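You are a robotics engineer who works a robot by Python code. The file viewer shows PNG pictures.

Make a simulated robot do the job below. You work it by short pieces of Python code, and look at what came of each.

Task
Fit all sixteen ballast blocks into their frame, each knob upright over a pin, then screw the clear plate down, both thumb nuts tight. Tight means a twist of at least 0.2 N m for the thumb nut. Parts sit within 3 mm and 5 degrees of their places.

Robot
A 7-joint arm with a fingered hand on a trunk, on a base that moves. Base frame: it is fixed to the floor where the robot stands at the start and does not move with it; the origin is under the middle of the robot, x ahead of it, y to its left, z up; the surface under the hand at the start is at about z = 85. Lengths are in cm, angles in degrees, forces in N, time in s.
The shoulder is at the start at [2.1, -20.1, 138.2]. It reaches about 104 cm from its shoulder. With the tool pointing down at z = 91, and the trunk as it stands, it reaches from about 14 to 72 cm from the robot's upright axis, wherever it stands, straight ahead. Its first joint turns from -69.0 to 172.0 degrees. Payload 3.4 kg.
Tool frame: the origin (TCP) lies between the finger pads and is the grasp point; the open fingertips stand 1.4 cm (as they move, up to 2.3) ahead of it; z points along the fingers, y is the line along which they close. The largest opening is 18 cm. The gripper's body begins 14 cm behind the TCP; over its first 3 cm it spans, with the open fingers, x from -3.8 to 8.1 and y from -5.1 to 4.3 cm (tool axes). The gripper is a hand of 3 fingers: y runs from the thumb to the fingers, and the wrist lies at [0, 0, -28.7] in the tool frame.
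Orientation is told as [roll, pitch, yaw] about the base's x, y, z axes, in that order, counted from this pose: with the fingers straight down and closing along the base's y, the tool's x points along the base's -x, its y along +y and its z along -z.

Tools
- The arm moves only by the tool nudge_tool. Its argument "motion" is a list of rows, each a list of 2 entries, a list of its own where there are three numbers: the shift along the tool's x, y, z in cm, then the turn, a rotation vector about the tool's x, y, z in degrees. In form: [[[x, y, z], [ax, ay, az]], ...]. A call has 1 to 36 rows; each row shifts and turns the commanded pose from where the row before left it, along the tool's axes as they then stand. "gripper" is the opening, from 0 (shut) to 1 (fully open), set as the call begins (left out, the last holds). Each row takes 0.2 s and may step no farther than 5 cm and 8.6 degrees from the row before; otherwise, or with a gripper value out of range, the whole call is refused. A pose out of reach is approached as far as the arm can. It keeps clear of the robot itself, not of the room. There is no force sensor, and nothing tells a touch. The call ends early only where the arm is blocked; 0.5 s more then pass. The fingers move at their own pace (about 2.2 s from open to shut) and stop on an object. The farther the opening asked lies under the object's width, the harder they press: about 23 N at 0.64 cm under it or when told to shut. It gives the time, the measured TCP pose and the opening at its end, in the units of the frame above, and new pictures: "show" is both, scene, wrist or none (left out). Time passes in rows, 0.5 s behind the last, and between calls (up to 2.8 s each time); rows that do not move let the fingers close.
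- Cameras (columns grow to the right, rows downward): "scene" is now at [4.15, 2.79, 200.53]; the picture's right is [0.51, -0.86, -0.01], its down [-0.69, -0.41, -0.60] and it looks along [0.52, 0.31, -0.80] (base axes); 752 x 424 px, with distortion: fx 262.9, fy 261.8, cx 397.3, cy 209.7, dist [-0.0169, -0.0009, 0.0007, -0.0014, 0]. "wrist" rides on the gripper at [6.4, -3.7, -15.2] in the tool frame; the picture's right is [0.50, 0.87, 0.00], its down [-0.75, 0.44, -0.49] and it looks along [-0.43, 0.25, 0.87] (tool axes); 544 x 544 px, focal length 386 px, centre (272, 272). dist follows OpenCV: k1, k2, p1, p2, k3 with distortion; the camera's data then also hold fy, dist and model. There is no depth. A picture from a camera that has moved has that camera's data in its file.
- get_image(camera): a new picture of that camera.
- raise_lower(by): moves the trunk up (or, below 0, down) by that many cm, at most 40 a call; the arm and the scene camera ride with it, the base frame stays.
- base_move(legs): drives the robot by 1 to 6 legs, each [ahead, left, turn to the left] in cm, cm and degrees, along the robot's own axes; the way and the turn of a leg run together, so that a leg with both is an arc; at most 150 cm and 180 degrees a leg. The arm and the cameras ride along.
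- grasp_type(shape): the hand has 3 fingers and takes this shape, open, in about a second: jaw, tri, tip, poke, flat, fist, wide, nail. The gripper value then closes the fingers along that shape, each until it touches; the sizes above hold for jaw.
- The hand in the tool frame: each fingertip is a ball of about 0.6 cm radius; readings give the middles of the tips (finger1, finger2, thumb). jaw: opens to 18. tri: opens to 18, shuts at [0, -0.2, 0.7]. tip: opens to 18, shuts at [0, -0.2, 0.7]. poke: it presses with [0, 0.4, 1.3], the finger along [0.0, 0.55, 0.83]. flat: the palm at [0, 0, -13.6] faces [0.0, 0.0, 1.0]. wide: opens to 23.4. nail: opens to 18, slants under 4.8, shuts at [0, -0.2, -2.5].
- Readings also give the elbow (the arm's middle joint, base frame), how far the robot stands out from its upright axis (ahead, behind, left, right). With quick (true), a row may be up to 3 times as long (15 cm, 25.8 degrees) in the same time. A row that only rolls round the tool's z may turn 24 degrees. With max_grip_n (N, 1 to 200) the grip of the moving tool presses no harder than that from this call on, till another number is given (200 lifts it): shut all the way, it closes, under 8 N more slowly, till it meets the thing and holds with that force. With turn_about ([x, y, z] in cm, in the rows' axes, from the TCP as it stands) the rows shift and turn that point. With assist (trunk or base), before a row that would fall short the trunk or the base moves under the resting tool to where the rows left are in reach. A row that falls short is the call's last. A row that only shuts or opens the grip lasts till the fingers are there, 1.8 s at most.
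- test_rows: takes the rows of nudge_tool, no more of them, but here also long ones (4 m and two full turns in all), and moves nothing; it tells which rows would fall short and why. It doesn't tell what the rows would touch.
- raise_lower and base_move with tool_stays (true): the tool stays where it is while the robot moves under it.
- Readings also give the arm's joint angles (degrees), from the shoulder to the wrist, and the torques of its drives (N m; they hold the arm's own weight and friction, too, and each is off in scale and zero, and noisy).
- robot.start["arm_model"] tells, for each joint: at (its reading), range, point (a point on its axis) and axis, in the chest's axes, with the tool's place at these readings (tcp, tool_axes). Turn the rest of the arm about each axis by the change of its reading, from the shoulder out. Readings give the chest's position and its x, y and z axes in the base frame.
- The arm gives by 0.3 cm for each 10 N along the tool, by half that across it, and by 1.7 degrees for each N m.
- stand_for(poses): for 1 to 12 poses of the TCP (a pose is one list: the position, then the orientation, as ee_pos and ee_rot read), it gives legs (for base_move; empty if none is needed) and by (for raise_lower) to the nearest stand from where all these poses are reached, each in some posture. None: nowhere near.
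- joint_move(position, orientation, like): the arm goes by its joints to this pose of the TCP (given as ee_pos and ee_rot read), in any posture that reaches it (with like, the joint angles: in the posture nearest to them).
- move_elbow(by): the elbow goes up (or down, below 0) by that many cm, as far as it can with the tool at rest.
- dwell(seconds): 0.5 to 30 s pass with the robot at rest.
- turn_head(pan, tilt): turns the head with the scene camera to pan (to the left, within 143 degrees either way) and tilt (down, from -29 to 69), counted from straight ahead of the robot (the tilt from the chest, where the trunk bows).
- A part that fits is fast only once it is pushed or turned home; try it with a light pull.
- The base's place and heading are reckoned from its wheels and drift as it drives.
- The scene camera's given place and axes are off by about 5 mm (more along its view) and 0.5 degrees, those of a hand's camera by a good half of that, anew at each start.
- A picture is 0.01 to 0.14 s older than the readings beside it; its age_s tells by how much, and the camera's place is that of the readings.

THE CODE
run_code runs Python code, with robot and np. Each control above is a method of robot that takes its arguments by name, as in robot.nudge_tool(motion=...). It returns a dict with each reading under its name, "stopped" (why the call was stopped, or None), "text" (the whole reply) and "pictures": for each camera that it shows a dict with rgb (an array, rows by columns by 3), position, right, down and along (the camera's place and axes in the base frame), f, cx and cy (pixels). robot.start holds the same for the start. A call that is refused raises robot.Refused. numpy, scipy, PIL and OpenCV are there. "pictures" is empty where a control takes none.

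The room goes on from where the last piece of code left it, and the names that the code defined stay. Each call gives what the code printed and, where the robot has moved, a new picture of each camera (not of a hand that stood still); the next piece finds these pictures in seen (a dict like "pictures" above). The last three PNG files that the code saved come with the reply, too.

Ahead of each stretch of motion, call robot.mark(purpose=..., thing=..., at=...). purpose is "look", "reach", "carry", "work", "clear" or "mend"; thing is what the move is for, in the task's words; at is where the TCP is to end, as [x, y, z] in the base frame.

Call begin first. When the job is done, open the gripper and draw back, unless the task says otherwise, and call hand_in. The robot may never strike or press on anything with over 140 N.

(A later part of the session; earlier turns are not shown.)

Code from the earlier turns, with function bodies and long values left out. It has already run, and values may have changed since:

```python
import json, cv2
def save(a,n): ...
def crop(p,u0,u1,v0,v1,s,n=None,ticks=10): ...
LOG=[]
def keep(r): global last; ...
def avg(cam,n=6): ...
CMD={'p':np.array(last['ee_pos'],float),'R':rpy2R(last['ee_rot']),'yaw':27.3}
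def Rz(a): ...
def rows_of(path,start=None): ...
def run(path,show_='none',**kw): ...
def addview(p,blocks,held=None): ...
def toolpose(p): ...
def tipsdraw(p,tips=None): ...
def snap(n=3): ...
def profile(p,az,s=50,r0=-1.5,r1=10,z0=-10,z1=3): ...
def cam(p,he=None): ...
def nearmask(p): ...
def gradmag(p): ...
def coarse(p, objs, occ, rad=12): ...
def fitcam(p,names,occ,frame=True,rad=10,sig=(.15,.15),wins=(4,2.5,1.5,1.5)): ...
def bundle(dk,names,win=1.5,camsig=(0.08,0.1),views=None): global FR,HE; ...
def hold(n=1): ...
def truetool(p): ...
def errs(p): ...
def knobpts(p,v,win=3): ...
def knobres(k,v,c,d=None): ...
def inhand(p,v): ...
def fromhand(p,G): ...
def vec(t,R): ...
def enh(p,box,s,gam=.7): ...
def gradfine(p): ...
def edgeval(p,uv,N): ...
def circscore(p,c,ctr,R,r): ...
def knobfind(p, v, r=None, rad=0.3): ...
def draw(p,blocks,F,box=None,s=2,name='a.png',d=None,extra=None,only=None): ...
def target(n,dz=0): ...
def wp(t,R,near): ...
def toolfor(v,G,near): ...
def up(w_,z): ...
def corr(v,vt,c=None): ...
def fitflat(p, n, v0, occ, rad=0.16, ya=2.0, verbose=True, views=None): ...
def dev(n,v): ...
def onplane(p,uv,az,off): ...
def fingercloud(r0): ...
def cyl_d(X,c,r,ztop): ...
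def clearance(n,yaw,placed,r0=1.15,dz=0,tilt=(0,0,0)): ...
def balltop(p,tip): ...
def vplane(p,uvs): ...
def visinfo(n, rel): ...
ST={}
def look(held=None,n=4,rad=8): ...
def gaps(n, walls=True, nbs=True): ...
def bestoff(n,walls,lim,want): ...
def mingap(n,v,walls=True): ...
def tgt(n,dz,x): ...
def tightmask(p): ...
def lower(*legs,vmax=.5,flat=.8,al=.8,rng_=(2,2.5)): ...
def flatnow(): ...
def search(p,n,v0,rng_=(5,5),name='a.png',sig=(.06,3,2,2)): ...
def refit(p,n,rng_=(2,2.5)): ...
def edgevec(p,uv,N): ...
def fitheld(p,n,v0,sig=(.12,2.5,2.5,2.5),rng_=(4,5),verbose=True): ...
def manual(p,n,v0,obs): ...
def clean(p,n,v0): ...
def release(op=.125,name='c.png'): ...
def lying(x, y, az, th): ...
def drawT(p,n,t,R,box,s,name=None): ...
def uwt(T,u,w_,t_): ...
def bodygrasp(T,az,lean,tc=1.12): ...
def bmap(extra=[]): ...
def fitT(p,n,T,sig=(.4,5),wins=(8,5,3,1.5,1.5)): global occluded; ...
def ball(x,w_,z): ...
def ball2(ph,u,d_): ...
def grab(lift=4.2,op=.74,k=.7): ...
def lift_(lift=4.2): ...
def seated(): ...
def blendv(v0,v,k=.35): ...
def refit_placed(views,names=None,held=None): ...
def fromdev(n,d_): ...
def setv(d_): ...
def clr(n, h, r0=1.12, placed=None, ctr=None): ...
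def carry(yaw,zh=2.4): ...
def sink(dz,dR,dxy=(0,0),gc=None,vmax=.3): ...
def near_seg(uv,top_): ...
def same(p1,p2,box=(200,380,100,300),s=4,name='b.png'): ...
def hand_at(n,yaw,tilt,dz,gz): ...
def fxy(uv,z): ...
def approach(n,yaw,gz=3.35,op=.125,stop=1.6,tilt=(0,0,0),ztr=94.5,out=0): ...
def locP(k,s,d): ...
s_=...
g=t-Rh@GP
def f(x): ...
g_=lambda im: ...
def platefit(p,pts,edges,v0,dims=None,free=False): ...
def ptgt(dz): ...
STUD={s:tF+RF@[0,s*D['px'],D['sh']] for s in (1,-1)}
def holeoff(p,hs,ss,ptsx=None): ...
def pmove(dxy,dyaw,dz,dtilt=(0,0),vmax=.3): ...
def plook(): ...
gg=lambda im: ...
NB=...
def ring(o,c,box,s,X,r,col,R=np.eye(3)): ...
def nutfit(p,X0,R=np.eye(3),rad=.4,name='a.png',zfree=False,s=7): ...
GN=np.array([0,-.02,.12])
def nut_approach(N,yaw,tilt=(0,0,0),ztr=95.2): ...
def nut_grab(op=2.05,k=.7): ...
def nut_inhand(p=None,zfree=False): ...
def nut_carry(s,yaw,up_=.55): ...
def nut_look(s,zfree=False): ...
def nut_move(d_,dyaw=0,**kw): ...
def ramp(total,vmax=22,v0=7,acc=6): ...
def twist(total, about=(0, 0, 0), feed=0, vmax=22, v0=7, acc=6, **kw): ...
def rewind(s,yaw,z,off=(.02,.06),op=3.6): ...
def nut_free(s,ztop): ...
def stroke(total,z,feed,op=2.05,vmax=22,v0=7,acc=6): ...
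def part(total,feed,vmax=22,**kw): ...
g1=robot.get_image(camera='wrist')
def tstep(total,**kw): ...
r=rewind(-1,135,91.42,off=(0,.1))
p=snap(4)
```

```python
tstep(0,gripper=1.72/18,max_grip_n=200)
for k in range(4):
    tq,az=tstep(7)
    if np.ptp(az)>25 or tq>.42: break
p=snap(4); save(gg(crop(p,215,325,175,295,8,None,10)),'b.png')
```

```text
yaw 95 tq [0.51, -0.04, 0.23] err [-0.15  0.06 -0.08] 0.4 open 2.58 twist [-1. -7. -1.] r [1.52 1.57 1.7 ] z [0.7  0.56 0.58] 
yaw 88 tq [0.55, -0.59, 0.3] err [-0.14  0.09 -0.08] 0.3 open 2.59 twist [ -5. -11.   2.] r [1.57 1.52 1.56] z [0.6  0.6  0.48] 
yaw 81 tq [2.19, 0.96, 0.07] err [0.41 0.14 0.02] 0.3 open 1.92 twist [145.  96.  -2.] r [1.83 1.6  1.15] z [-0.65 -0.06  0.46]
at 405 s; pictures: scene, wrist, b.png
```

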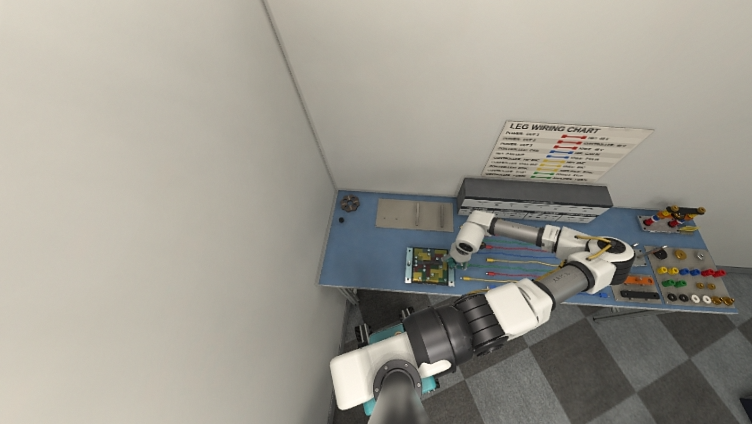

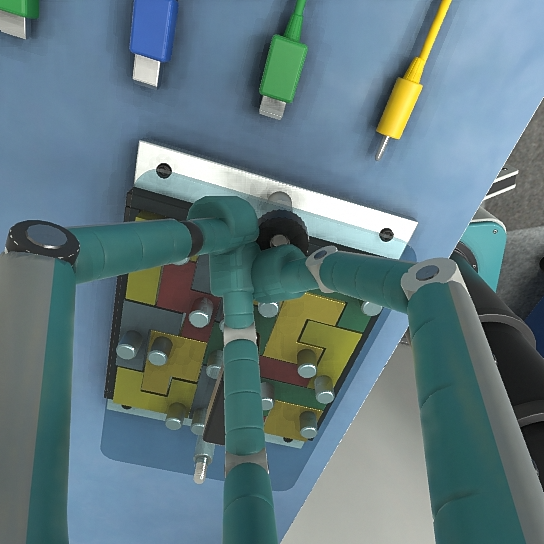

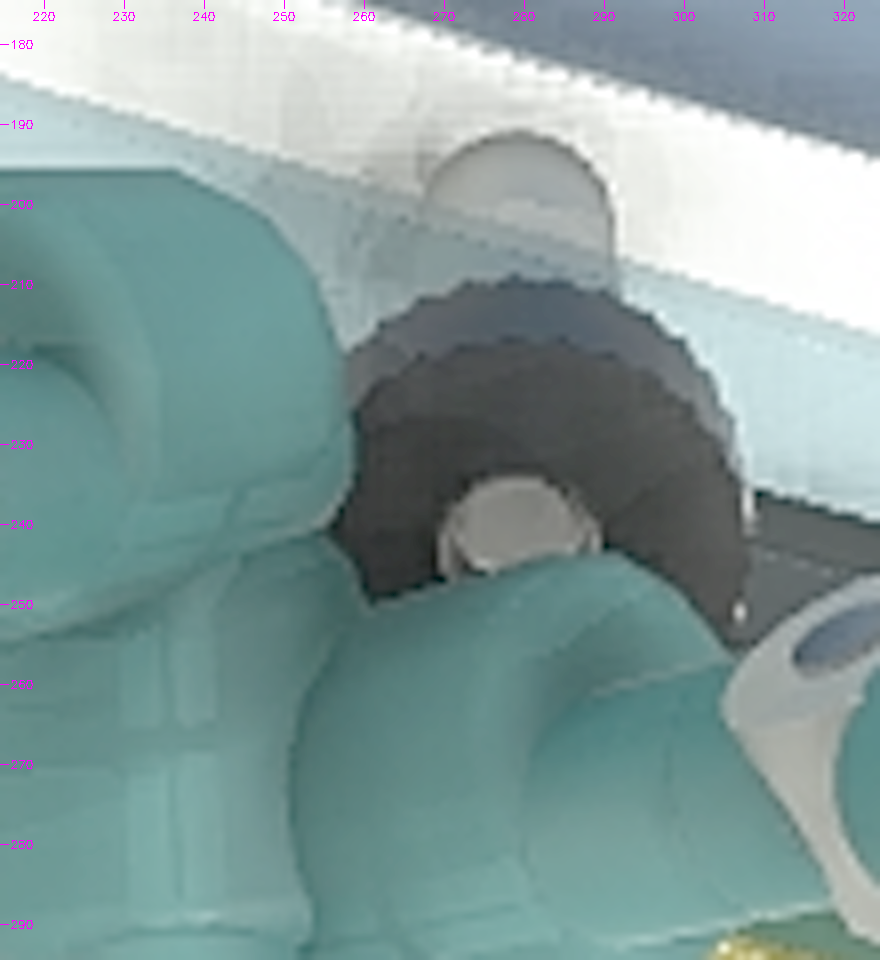

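```python
import inspect
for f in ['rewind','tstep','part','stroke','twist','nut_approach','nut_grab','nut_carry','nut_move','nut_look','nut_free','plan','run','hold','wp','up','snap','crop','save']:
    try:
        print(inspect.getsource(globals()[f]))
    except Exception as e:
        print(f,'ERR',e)
print(CMD)
print({k:v for k,v in last.items() if k not in('pictures','text')})
```

```text
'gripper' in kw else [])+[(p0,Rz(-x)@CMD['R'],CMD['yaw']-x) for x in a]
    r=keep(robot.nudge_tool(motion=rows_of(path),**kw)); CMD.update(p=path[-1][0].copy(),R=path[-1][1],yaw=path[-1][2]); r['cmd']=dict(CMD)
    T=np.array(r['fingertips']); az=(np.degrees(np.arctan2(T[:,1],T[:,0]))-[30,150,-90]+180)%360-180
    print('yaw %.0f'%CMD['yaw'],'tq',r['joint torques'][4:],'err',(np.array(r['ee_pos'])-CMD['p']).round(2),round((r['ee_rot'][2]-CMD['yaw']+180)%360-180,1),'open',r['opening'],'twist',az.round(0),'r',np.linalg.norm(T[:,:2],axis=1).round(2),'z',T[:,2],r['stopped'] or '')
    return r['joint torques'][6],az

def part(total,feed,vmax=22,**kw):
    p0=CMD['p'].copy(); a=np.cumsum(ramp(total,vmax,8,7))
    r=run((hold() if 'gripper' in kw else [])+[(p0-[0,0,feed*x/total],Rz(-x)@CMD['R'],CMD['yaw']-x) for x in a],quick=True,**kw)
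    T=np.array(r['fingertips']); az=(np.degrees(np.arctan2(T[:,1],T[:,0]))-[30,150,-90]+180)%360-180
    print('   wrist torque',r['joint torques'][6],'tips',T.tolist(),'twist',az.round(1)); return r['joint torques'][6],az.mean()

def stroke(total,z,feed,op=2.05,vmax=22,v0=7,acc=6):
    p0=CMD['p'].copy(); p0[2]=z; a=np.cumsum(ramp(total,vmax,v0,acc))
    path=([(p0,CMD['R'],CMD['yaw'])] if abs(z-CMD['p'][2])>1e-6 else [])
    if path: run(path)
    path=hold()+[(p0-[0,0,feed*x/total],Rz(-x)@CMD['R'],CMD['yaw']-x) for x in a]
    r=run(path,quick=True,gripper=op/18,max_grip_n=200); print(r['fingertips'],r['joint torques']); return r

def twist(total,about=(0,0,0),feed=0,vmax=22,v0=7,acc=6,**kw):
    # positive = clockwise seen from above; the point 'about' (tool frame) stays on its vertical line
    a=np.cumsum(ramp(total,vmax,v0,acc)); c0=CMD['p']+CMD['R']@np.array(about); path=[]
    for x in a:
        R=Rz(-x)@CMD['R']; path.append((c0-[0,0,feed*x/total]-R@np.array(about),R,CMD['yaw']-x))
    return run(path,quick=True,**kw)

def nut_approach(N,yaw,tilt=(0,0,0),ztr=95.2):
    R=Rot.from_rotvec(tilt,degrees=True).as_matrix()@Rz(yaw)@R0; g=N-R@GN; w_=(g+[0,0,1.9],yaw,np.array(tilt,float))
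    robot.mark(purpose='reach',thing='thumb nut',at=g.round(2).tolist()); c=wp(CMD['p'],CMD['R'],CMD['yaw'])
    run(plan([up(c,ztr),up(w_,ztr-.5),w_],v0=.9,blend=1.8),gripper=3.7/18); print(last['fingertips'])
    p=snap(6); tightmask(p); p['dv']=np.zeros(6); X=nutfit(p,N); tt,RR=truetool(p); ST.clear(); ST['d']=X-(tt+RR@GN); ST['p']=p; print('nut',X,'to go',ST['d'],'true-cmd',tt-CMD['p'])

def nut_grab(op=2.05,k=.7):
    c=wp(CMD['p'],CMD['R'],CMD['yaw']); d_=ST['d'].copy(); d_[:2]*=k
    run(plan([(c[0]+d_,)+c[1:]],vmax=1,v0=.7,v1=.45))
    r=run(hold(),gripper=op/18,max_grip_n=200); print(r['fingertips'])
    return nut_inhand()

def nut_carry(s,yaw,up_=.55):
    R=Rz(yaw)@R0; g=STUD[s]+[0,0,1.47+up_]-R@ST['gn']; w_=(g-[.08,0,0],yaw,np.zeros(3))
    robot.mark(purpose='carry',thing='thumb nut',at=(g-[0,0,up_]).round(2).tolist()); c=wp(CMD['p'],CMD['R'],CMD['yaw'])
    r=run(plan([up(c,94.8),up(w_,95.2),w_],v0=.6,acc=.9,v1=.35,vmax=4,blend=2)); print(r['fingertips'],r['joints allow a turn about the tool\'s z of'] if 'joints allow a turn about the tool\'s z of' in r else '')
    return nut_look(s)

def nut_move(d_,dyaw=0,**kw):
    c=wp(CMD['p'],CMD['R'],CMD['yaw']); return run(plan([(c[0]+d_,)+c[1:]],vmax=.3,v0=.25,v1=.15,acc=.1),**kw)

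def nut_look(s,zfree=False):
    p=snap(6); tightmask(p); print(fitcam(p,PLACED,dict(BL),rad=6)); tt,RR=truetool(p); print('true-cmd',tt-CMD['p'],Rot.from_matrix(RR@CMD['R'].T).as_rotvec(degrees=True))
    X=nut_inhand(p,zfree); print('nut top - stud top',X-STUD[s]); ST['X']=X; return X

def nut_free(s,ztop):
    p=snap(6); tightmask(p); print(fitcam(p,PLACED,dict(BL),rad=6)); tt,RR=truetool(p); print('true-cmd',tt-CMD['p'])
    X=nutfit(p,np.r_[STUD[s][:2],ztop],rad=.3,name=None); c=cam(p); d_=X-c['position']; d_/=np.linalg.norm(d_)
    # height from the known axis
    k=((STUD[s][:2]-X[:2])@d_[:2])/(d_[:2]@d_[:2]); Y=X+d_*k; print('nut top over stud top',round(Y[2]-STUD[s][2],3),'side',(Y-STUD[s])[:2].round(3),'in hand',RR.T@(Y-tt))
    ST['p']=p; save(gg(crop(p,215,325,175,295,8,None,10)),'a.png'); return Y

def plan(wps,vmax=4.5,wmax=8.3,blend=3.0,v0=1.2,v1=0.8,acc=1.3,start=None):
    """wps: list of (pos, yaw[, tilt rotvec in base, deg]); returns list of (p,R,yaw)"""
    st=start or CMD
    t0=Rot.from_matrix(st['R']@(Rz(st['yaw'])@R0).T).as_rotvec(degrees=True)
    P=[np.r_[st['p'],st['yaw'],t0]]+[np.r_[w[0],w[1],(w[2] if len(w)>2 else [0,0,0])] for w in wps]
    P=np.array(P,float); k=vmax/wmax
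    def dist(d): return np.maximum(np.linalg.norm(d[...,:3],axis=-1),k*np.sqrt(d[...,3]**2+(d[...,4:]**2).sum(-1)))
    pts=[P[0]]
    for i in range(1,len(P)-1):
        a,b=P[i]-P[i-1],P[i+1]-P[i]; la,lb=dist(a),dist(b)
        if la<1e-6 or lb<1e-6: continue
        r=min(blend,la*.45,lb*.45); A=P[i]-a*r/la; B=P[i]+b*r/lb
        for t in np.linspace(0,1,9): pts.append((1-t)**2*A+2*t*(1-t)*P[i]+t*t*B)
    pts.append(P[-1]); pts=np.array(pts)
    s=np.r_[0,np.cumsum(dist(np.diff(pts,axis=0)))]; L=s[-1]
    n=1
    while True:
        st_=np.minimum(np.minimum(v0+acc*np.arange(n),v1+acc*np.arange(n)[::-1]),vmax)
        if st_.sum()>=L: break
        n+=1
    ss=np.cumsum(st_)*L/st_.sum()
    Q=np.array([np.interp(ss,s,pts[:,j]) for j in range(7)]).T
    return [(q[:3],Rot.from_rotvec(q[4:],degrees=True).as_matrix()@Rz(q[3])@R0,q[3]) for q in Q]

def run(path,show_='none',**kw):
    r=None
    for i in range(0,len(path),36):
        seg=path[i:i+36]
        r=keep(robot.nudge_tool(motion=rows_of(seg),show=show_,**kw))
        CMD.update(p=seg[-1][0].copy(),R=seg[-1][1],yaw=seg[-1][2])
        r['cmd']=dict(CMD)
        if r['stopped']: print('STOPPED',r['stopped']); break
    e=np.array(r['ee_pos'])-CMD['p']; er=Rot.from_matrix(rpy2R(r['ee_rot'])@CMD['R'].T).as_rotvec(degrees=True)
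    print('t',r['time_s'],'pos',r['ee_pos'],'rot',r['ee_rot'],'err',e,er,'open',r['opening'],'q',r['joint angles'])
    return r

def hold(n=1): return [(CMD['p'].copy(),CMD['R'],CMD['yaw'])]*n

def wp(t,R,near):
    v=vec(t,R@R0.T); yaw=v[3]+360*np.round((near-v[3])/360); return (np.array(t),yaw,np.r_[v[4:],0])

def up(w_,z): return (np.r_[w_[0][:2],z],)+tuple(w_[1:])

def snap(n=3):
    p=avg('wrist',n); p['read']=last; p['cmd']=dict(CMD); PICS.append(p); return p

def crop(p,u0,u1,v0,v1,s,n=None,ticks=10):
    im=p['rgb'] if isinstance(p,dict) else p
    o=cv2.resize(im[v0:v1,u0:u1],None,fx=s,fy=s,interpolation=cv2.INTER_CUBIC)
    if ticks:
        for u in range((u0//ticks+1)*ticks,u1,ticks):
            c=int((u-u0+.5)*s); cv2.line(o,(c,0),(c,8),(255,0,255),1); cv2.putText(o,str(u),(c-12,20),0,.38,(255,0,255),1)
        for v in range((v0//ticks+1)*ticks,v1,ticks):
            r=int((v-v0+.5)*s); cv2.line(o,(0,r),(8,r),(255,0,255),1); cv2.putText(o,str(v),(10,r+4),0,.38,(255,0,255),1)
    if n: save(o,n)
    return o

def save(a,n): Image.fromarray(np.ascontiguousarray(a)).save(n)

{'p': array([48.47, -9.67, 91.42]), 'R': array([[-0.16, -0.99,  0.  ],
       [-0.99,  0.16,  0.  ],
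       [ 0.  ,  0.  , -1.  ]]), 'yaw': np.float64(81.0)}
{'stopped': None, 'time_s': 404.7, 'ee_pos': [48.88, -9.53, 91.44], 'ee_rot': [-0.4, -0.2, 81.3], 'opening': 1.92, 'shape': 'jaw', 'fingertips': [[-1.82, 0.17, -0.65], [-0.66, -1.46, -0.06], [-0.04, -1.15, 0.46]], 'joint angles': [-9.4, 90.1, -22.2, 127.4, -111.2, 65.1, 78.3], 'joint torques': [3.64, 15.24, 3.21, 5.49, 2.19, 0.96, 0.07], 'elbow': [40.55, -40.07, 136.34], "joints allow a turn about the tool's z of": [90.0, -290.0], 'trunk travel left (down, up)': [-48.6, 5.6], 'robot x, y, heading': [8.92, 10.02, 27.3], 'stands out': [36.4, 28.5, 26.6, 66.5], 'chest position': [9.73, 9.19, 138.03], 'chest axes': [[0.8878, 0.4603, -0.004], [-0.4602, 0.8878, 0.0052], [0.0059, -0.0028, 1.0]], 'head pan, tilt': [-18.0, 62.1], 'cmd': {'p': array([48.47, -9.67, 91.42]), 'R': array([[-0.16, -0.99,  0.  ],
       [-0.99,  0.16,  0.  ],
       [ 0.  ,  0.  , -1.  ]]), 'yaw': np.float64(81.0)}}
at 405 s; pictures: none, as the robot has not moved
```

```python
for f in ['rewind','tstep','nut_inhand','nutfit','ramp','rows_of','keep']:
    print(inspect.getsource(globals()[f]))
p=snap(4); save(p['rgb'],'a.png'); s_=avg('scene',4); save(cv2.resize(s_['rgb'],None,fx=2,fy=2,interpolation=cv2.INTER_CUBIC),'b.png')
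for r in LOG[-22:]:
    print(r['time_s'],r['ee_pos'],r['ee_rot'][2],r['opening'],r['joint torques'][6],r['fingertips'])
print(STUD,GN,NB)
```

```text
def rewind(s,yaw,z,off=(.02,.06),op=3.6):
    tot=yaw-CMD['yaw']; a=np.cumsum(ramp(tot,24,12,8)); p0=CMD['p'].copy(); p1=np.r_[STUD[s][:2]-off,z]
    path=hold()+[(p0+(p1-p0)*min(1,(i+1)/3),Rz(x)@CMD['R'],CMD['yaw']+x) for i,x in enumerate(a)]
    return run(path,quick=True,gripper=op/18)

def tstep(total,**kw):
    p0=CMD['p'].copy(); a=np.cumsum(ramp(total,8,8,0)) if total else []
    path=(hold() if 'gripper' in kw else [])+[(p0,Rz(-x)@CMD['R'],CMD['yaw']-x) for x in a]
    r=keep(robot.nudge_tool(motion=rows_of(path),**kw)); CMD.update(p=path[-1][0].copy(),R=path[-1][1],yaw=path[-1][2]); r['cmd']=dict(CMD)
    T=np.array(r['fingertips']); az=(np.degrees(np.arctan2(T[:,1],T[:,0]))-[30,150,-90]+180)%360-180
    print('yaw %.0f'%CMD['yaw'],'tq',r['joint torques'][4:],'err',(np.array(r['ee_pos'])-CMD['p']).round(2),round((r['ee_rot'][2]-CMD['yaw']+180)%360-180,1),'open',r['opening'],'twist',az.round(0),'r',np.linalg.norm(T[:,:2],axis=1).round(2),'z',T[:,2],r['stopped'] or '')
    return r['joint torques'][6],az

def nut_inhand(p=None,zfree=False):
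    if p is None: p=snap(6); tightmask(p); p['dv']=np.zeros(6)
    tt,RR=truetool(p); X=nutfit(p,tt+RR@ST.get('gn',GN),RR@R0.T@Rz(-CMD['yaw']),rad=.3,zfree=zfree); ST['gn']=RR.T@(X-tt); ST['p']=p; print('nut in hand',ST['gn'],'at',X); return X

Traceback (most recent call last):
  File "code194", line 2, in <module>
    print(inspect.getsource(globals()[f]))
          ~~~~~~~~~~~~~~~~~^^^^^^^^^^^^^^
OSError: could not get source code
at 405 s; pictures: none, as the robot has not moved
```

```python
p=snap(4); save(p['rgb'],'a.png'); s_=avg('scene',4); save(cv2.resize(s_['rgb'],None,fx=2,fy=2,interpolation=cv2.INTER_CUBIC),'b.png')
for r in LOG[-26:]:
    print(r['time_s'],r['ee_pos'],r['ee_rot'][2],r['opening'],r['joint torques'][6],r['fingertips'])
print(STUD,GN,NB)
```

```text
341.7 [48.29, -9.4, 92.01] 12.7 2.58 0.06 [[1.17, 0.67, 0.6], [-1.36, 0.71, 0.57], [0.07, -1.74, 0.54]]
346.4 [48.48, -9.46, 92.16] -22.4 3.47 -0.02 [[2.07, 1.23, 0.63], [-2.14, 1.2, 0.76], [0.04, -2.36, 0.83]]
346.9 [48.31, -9.64, 91.97] -22.4 3.47 0.04 [[2.07, 1.23, 0.63], [-2.14, 1.2, 0.76], [0.04, -2.36, 0.83]]
351.7 [48.35, -9.59, 91.89] 8.0 2.25 0.02 [[1.46, 0.9, 0.72], [-1.41, 0.91, 0.71], [-0.04, -1.66, 0.72]]
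356.4 [48.35, -9.55, 91.89] -29.3 3.53 -0.02 [[2.13, 1.23, 0.72], [-2.11, 1.22, 0.8], [0.04, -2.47, 0.77]]
361.2 [48.39, -9.61, 91.65] -0.5 2.55 0.07 [[1.34, 0.79, 0.61], [-1.37, 0.82, 0.69], [-0.03, -1.56, 0.58]]
366.1 [48.32, -9.6, 91.76] -29.0 3.7 -0.01 [[2.22, 1.2, 0.74], [-2.03, 1.17, 0.64], [-0.04, -2.59, 0.66]]
371.0 [48.45, -9.68, 91.41] -0.1 2.59 0.06 [[1.4, 0.79, 0.61], [-1.39, 0.85, 0.54], [0.02, -1.56, 0.49]]
375.7 [48.46, -9.56, 91.44] -28.9 3.46 0.04 [[2.2, 1.22, 0.87], [-2.13, 1.3, 0.85], [0.07, -2.44, 0.73]]
378.5 [48.41, -9.57, 91.51] -139.6 2.36 0.11 [[1.41, 0.92, 0.78], [-1.39, 0.65, 0.65], [-0.06, -1.61, 0.58]]
380.5 [48.39, -9.53, 91.47] 110.5 2.38 0.05 [[1.39, 0.79, 0.74], [-1.42, 0.74, 0.7], [0.08, -1.7, 0.53]]
382.4 [48.37, -9.53, 91.39] 1.0 2.38 0.06 [[1.39, 0.79, 0.74], [-1.37, 0.86, 0.78], [0.08, -1.7, 0.53]]
387.3 [48.41, -9.47, 91.39] -29.2 3.47 0.05 [[2.12, 1.22, 0.7], [-2.13, 1.18, 0.87], [-0.02, -2.39, 0.82]]
389.9 [48.3, -9.52, 91.32] -111.4 2.28 0.01 [[1.44, 0.85, 0.61], [-1.49, 0.87, 0.61], [0.0, -1.38, 0.62]]
391.7 [48.49, -9.45, 91.34] 167.1 2.28 0.1 [[1.55, 0.67, 0.6], [-1.34, 0.84, 0.7], [0.0, -1.38, 0.62]]
393.4 [48.46, -10.14, 91.15] 84.8 2.03 0.18 [[0.87, -0.28, 0.35], [-0.79, 1.75, 0.68], [-0.04, -1.4, 0.64]]
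395.8 [48.45, -9.76, 91.32] 134.8 3.68 0.0 [[2.11, 1.17, 0.7], [-2.18, 1.13, 0.72], [-0.02, -2.32, 0.73]]
398.1 [48.48, -9.75, 91.29] 134.6 2.59 0.02 [[1.23, 0.73, 0.56], [-1.39, 0.78, 0.61], [0.04, -1.74, 0.58]]
399.2 [48.44, -9.72, 91.3] 126.9 2.61 0.19 [[1.38, 0.58, 0.62], [-1.29, 0.98, 0.56], [-0.03, -1.65, 0.46]]
400.0 [48.43, -9.73, 91.32] 119.4 2.6 0.27 [[1.53, 0.57, 0.62], [-1.18, 1.05, 0.7], [-0.03, -1.7, 0.58]]
400.9 [48.4, -9.57, 91.27] 111.2 2.58 0.32 [[1.53, 0.57, 0.62], [-1.31, 0.68, 0.61], [-0.03, -1.7, 0.58]]
401.7 [48.4, -9.62, 91.29] 103.5 2.58 0.28 [[1.2, 1.04, 0.63], [-1.38, 0.81, 0.54], [-0.03, -1.7, 0.58]]
402.4 [48.36, -9.62, 91.3] 95.4 2.58 0.27 [[1.33, 0.73, 0.7], [-1.26, 0.95, 0.71], [-0.03, -1.7, 0.58]]
402.9 [48.32, -9.61, 91.34] 95.4 2.58 0.23 [[1.33, 0.73, 0.7], [-1.26, 0.94, 0.56], [-0.03, -1.7, 0.58]]
403.8 [48.33, -9.58, 91.34] 88.3 2.59 0.3 [[1.42, 0.66, 0.6], [-1.15, 1.0, 0.6], [0.05, -1.56, 0.48]]
404.7 [48.88, -9.53, 91.44] 81.3 1.92 0.07 [[-1.82, 0.17, -0.65], [-0.66, -1.46, -0.06], [-0.04, -1.15, 0.46]]
{1: array([46.9 ,  9.25, 90.92]), -1: array([48.47, -9.57, 90.92])} [ 0.   -0.02  0.12] [63.75 44.52 86.65]
at 405 s; pictures: a.png, b.png
```

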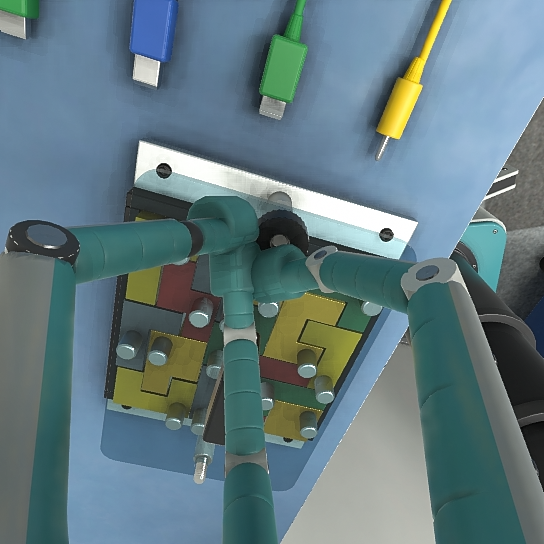

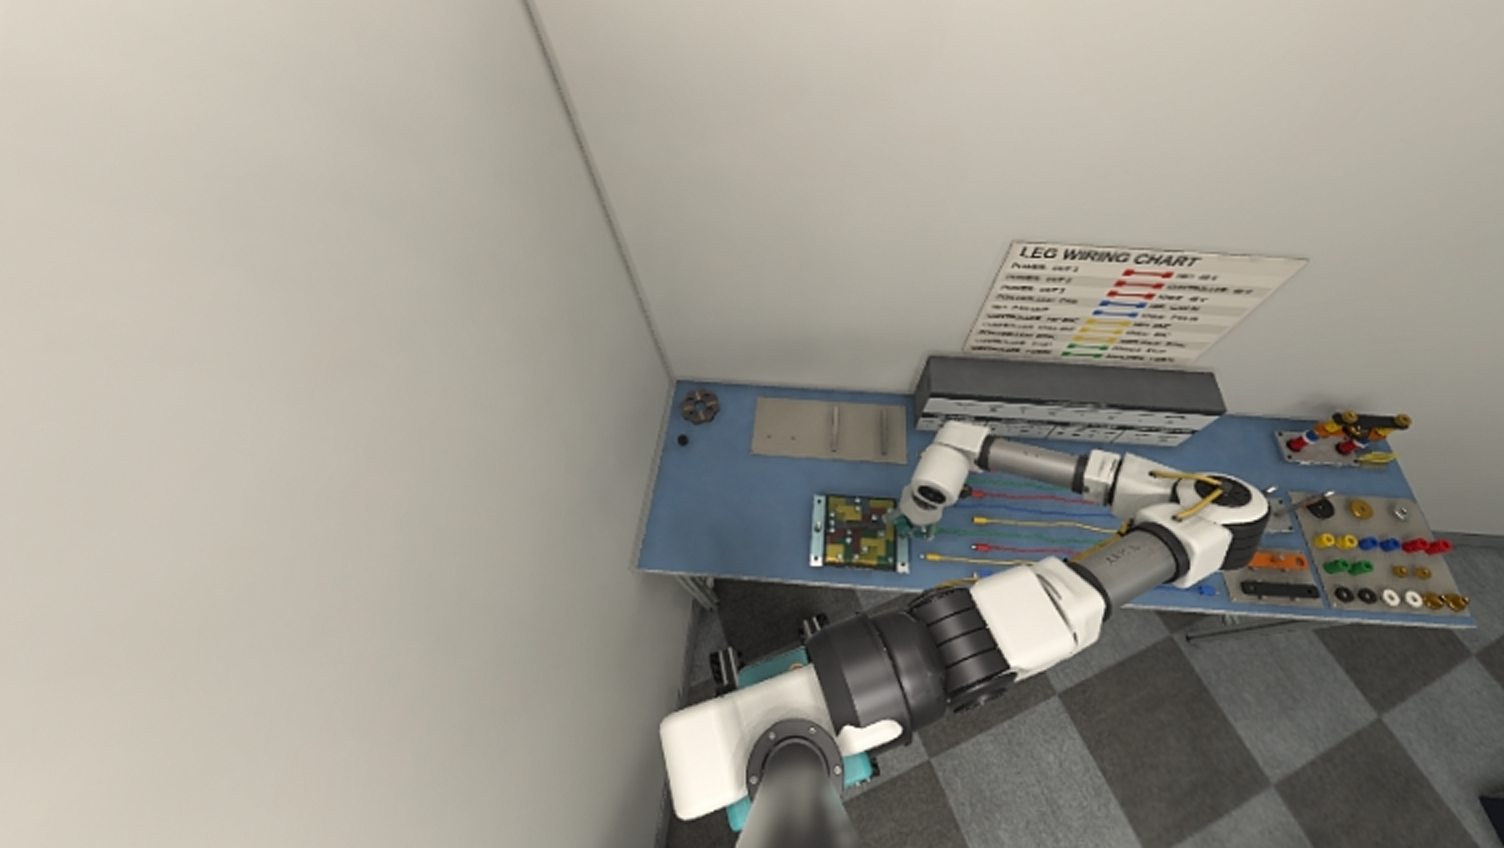

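```python
robot.mark(purpose='mend',thing='right thumb nut',at=[48.47,-9.65,91.35])
p0=CMD['p'].copy(); R_=CMD['R']; y_=CMD['yaw']
path=[(p0+[0,0,z],R_,y_) for z in (.15,.5,.9,1.1,1.1)]
r=run(path,gripper=3.7/18); print(r['fingertips'],r['joint torques'])
g=robot.get_image('wrist'); print([k for k in g.keys()])
```

```text
t 406.0 pos [48.33, -9.6, 92.5] rot [0.1, -0.1, 80.6] err [-0.14  0.07 -0.02] [ 0.11  0.08 -0.4 ] open 3.65 q [-9.1, 92.2, -22.1, 128.2, -109.0, 64.5, 79.1]
[[2.24, 1.26, 0.8], [-2.13, 1.17, 0.68], [0.03, -2.46, 0.81]] [6.83, 15.2, 6.45, 2.88, 0.64, 0.0, 0.01]
Traceback (most recent call last):
  File "code196", line 5, in <module>
    g=robot.get_image('wrist'); print([k for k in g.keys()])
TypeError: Robot.__getattr__.<locals>.call() takes 0 positional arguments but 1 was given
at 406 s; pictures: scene, wrist
```

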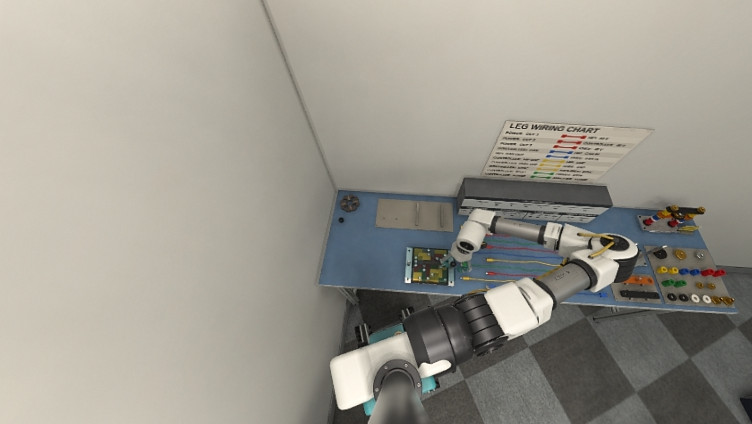

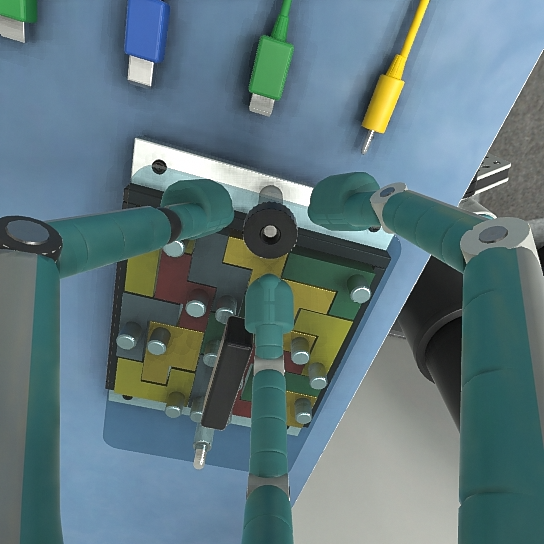

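```python
g=robot.get_image(camera='wrist'); print([k for k in g.keys()]); print(g['text'][:600])
Y=nut_free(-1,91.33)
tt,RR=truetool(ST['p']); print(tt,Y)
```

```text
['stopped', 'text', 'taken', 'pictures']
taken
(array([-0.01, -0.04, -0.08,  0.07,  0.24,  0.17]), 458, np.float64(0.38))
true-cmd [0.03 0.11 0.1 ]
nut top over stud top 0.472 side [-0.01 -0.01] in hand [0.02 0.03 1.23]
[48.5  -9.56 92.62] [48.46 -9.57 91.4 ]
at 406 s; pictures: a.png
```

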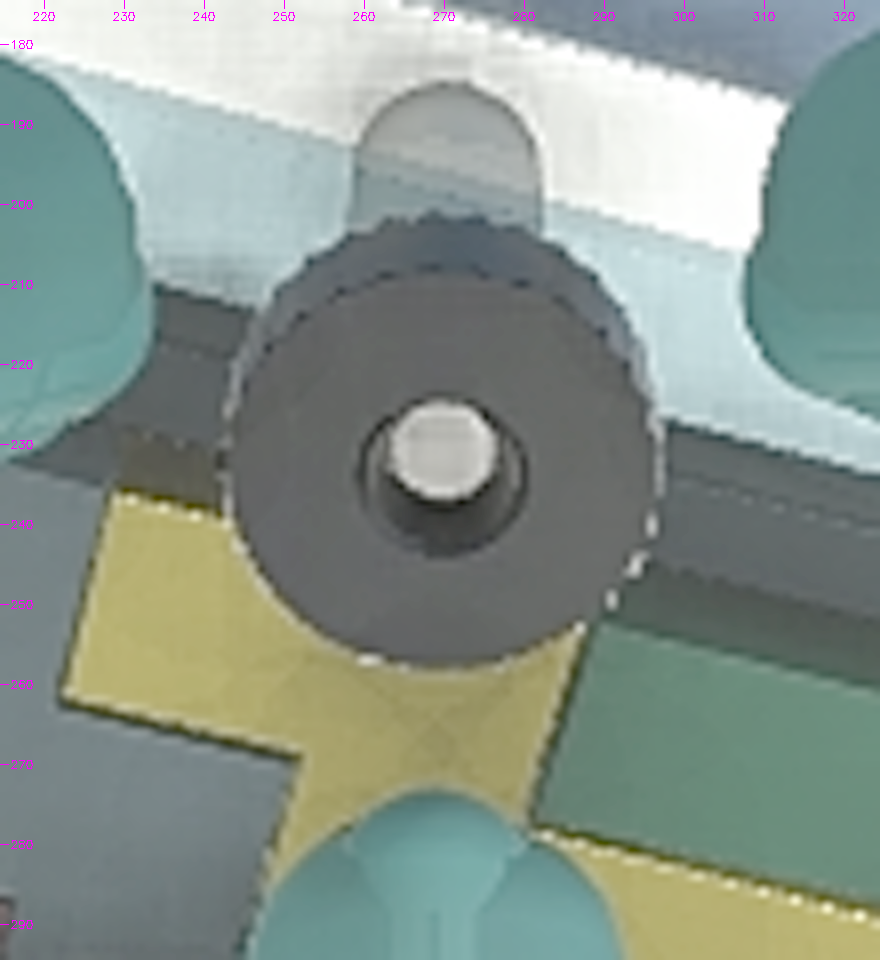

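```python
robot.mark(purpose='work',thing='right thumb nut',at=[48.45,-9.67,91.42])
run([(np.array([48.45,-9.67,z]),CMD['R'],CMD['yaw']) for z in (92.1,91.65,91.42)])
tstep(0,gripper=2.02/18,max_grip_n=200)
for i in range(4):
    tq,az=tstep(8)
    if np.abs(az).max()>22: break
```

```text
t 407.3 pos [48.41, -9.63, 91.44] rot [0.1, -0.1, 80.7] err [-0.04  0.04  0.02] [ 0.11  0.08 -0.3 ] open 3.6 q [-9.4, 90.1, -22.5, 127.3, -110.8, 65.2, 78.6]
yaw 81 tq [0.97, 0.06, 0.05] err [-0.01  0.03 -0.03] -0.3 open 2.33 twist [-3. -1. -0.] r [1.69 1.69 1.61] z [0.71 0.65 0.69] 
yaw 73 tq [1.35, 0.14, 0.12] err [-0.06  0.06  0.01] -0.2 open 2.25 twist [-7. -5. -0.] r [1.7  1.74 1.61] z [0.77 0.74 0.69] 
yaw 65 tq [1.56, -0.1, 0.18] err [-0.09  0.08 -0.01] 0.1 open 2.29 twist [-9. -5. -0.] r [1.84 1.74 1.61] z [0.73 0.74 0.69] 
yaw 57 tq [1.45, -0.11, 0.29] err [-0.01  0.03  0.  ] 0.1 open 2.22 twist [-9.  4. -0.] r [1.84 1.73 1.61] z [0.73 0.61 0.69] 
yaw 49 tq [1.56, -0.62, 0.23] err [-0.09 -0.08 -0.04] 0.2 open 2.23 twist [-9. -2. -0.] r [1.53 2.01 1.61] z [0.64 0.75 0.69]
at 412 s; pictures: scene, wrist
```

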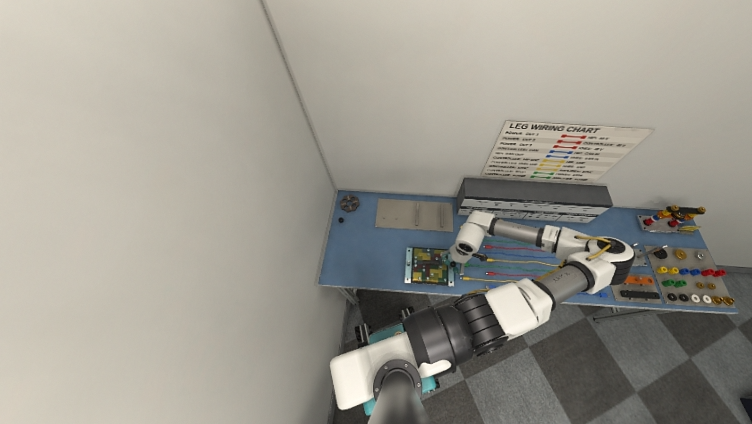

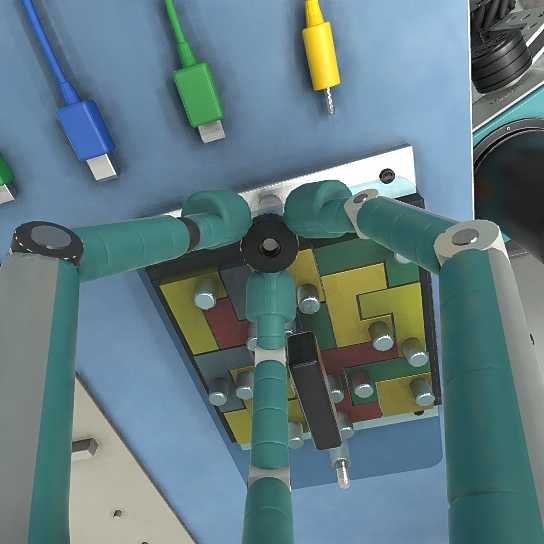

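```python
for i in range(2):
    tq,az=tstep(8)
    if np.abs(az).max()>20: break
```

```text
yaw 41 tq [1.3, 0.35, 0.15] err [ 0.    0.08 -0.02] -0.1 open 2.17 twist [13.  9. -1.] r [1.64 1.7  1.6 ] z [0.68 0.53 0.7 ] 
yaw 33 tq [1.45, 0.73, 0.17] err [ 0.15  0.16 -0.09] 0.0 open 2.31 twist [ 1.  7. -1.] r [1.72 1.51 1.6 ] z [0.69 0.58 0.7 ]
at 414 s; pictures: scene, wrist
```

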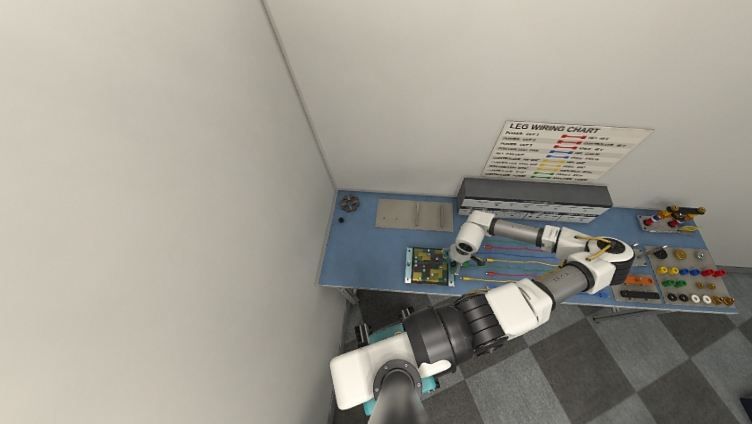

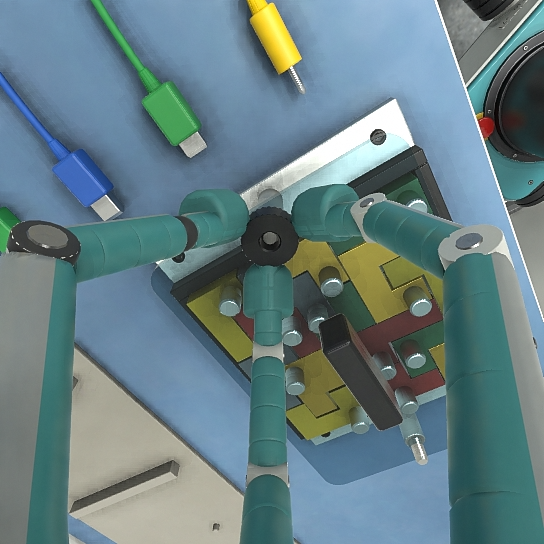

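```python
robot.mark(purpose='work',thing='right thumb nut',at=[48.46,-9.68,91.36])
rewind(-1,110,91.36,off=(.01,.11))
tstep(0,gripper=1.9/18,max_grip_n=20)
print(last['fingertips'])
p=snap(3); save(gg(crop(p,190,350,170,320,6,None,10)),'a.png')
```

```text
t 416.4 pos [48.39, -9.65, 91.29] rot [0.4, -0.2, 109.6] err [-0.07  0.03 -0.07] [ 0.05  0.44 -0.4 ] open 3.57 q [-8.2, 90.0, -23.6, 127.4, -110.8, 65.4, 49.7]
yaw 110 tq [1.03, 0.43, 0.03] err [ 0.06  0.06 -0.12] -0.4 open 2.44 twist [ 0.  0. -1.] r [1.63 1.58 1.56] z [0.66 0.76 0.64] 
[[1.41, 0.82, 0.66], [-1.37, 0.79, 0.76], [-0.02, -1.56, 0.64]]
at 418 s; pictures: scene, wrist, a.png
```

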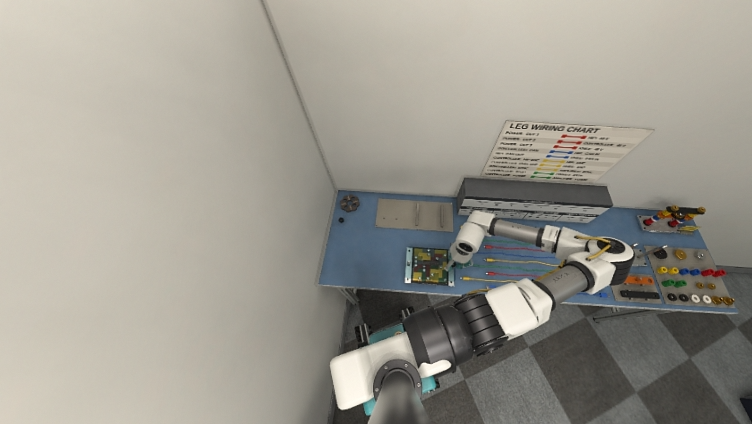

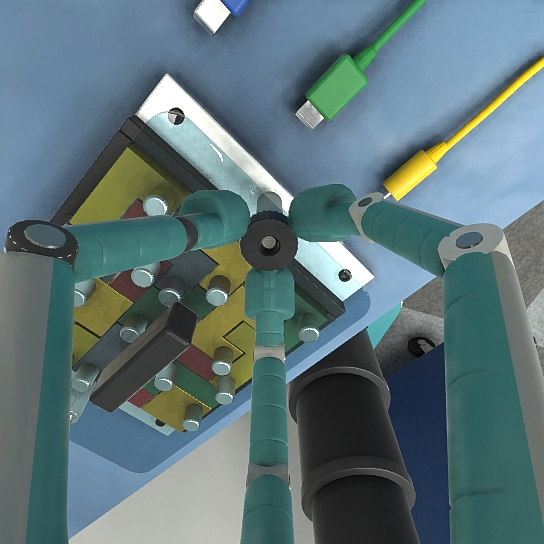

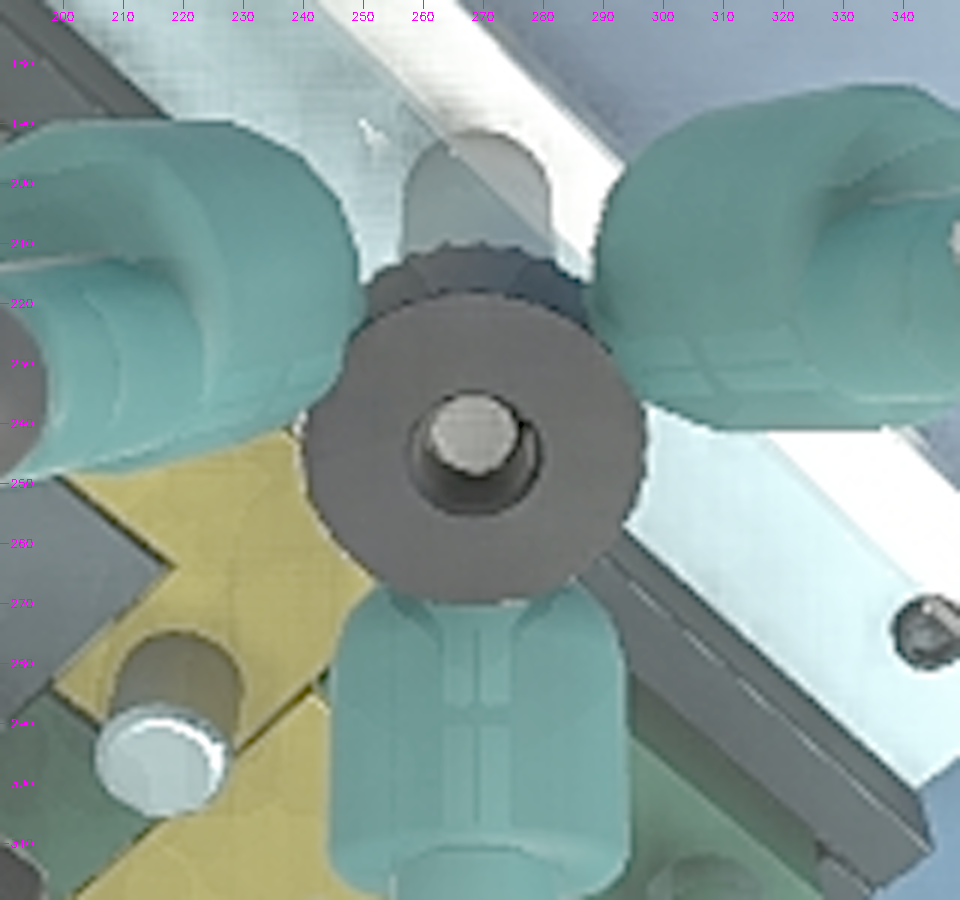

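```python
CR=[gg(crop(p,235,305,200,250,7,None,0))]
for i in range(4):
    tq,az=tstep(8); p=snap(3); CR.append(gg(crop(p,235,305,200,250,7,None,0)))
    if np.abs(az).max()>20: break
while len(CR)<6: CR.append(np.zeros_like(CR[0]))
save(np.vstack([np.hstack(CR[:3]),np.hstack(CR[3:6])]),'a.png')
```

```text
yaw 102 tq [1.19, 0.71, 0.17] err [-0.12  0.27 -0.11] -0.2 open 2.5 twist [-9. -4. -1.] r [1.57 1.6  1.56] z [0.54 0.59 0.64] 
yaw 94 tq [1.14, 0.23, 0.18] err [-0.09  0.25  0.  ] 0.0 open 2.47 twist [ -9. -10.  -1.] r [1.54 1.52 1.56] z [0.6  0.61 0.64] 
yaw 86 tq [0.95, -0.04, 0.26] err [-0.09  0.2  -0.02] 0.4 open 2.43 twist [ -8. -12.  -1.] r [1.39 1.61 1.56] z [0.56 0.58 0.64] 
yaw 78 tq [1.14, -1.5, 0.32] err [-0.21 -0.28 -0.05] 0.2 open 2.47 twist [-6. -9.  1.] r [1.35 1.66 1.67] z [0.6  0.66 0.57]
at 421 s; pictures: scene, wrist, a.png
```

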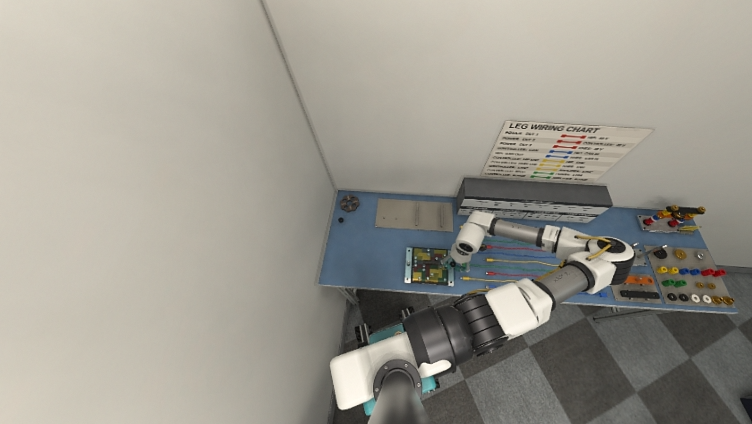

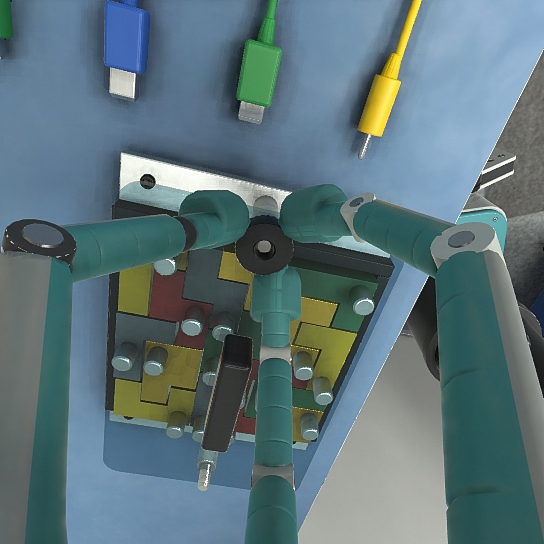

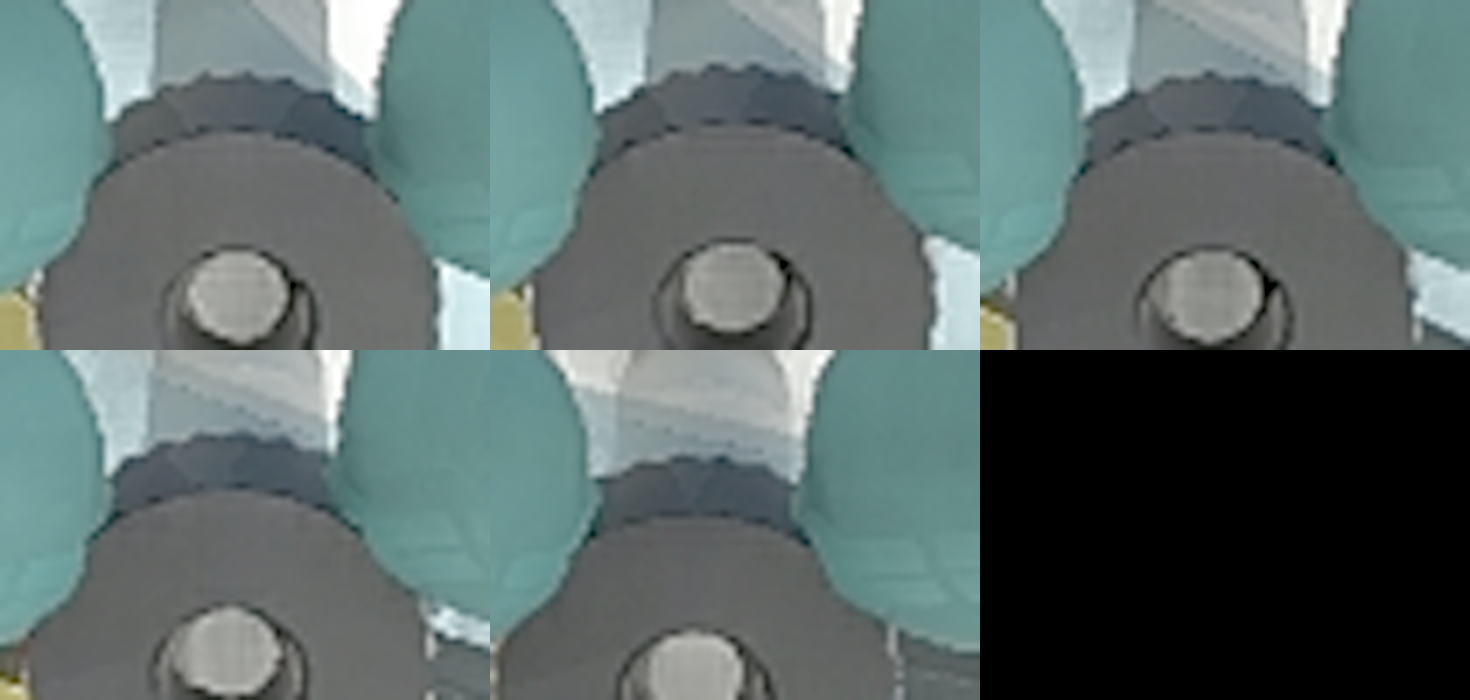

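```python
s_=avg('scene',6); save(crop(s_,420,560,190,290,8,None,10),'a.png')
am=robot.start['arm_model']; print(am)
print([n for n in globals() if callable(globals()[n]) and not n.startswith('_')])
```

```text
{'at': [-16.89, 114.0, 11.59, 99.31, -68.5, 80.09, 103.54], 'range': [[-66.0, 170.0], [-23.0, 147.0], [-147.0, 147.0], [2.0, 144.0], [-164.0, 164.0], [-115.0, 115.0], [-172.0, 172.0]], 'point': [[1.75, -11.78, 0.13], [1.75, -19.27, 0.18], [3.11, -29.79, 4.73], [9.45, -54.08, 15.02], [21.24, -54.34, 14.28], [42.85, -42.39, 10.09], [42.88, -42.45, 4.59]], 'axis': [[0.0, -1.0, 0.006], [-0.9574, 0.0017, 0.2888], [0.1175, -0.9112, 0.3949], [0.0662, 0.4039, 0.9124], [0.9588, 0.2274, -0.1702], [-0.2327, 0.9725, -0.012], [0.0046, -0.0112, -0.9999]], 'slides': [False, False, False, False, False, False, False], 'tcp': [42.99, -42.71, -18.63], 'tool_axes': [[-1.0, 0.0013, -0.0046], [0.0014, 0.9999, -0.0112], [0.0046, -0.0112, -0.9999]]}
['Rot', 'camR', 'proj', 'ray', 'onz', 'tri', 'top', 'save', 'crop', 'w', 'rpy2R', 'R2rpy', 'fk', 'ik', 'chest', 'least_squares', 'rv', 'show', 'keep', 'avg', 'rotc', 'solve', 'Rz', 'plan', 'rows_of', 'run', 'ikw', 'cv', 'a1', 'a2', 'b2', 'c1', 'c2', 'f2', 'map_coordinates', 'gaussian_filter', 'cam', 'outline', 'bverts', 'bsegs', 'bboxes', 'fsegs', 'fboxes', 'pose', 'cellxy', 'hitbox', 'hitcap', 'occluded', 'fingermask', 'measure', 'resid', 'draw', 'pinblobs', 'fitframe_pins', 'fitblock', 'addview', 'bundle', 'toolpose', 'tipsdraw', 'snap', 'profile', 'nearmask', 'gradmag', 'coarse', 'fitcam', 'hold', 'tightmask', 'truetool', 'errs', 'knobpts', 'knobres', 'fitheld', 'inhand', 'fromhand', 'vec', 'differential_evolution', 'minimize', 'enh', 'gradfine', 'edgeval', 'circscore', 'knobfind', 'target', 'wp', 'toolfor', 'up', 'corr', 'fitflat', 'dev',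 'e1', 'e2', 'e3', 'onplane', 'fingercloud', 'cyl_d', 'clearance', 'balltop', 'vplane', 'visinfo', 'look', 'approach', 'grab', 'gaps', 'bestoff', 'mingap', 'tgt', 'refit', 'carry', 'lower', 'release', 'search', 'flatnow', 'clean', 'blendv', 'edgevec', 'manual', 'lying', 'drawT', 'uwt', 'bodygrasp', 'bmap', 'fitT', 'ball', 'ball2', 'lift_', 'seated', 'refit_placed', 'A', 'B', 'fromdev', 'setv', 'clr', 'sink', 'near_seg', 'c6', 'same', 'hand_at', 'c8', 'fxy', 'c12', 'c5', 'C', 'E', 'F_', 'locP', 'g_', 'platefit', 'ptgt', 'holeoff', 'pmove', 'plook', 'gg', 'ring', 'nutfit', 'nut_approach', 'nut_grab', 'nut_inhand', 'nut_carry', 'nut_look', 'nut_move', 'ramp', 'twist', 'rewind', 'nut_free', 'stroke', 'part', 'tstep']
at 421 s; pictures: a.png
```

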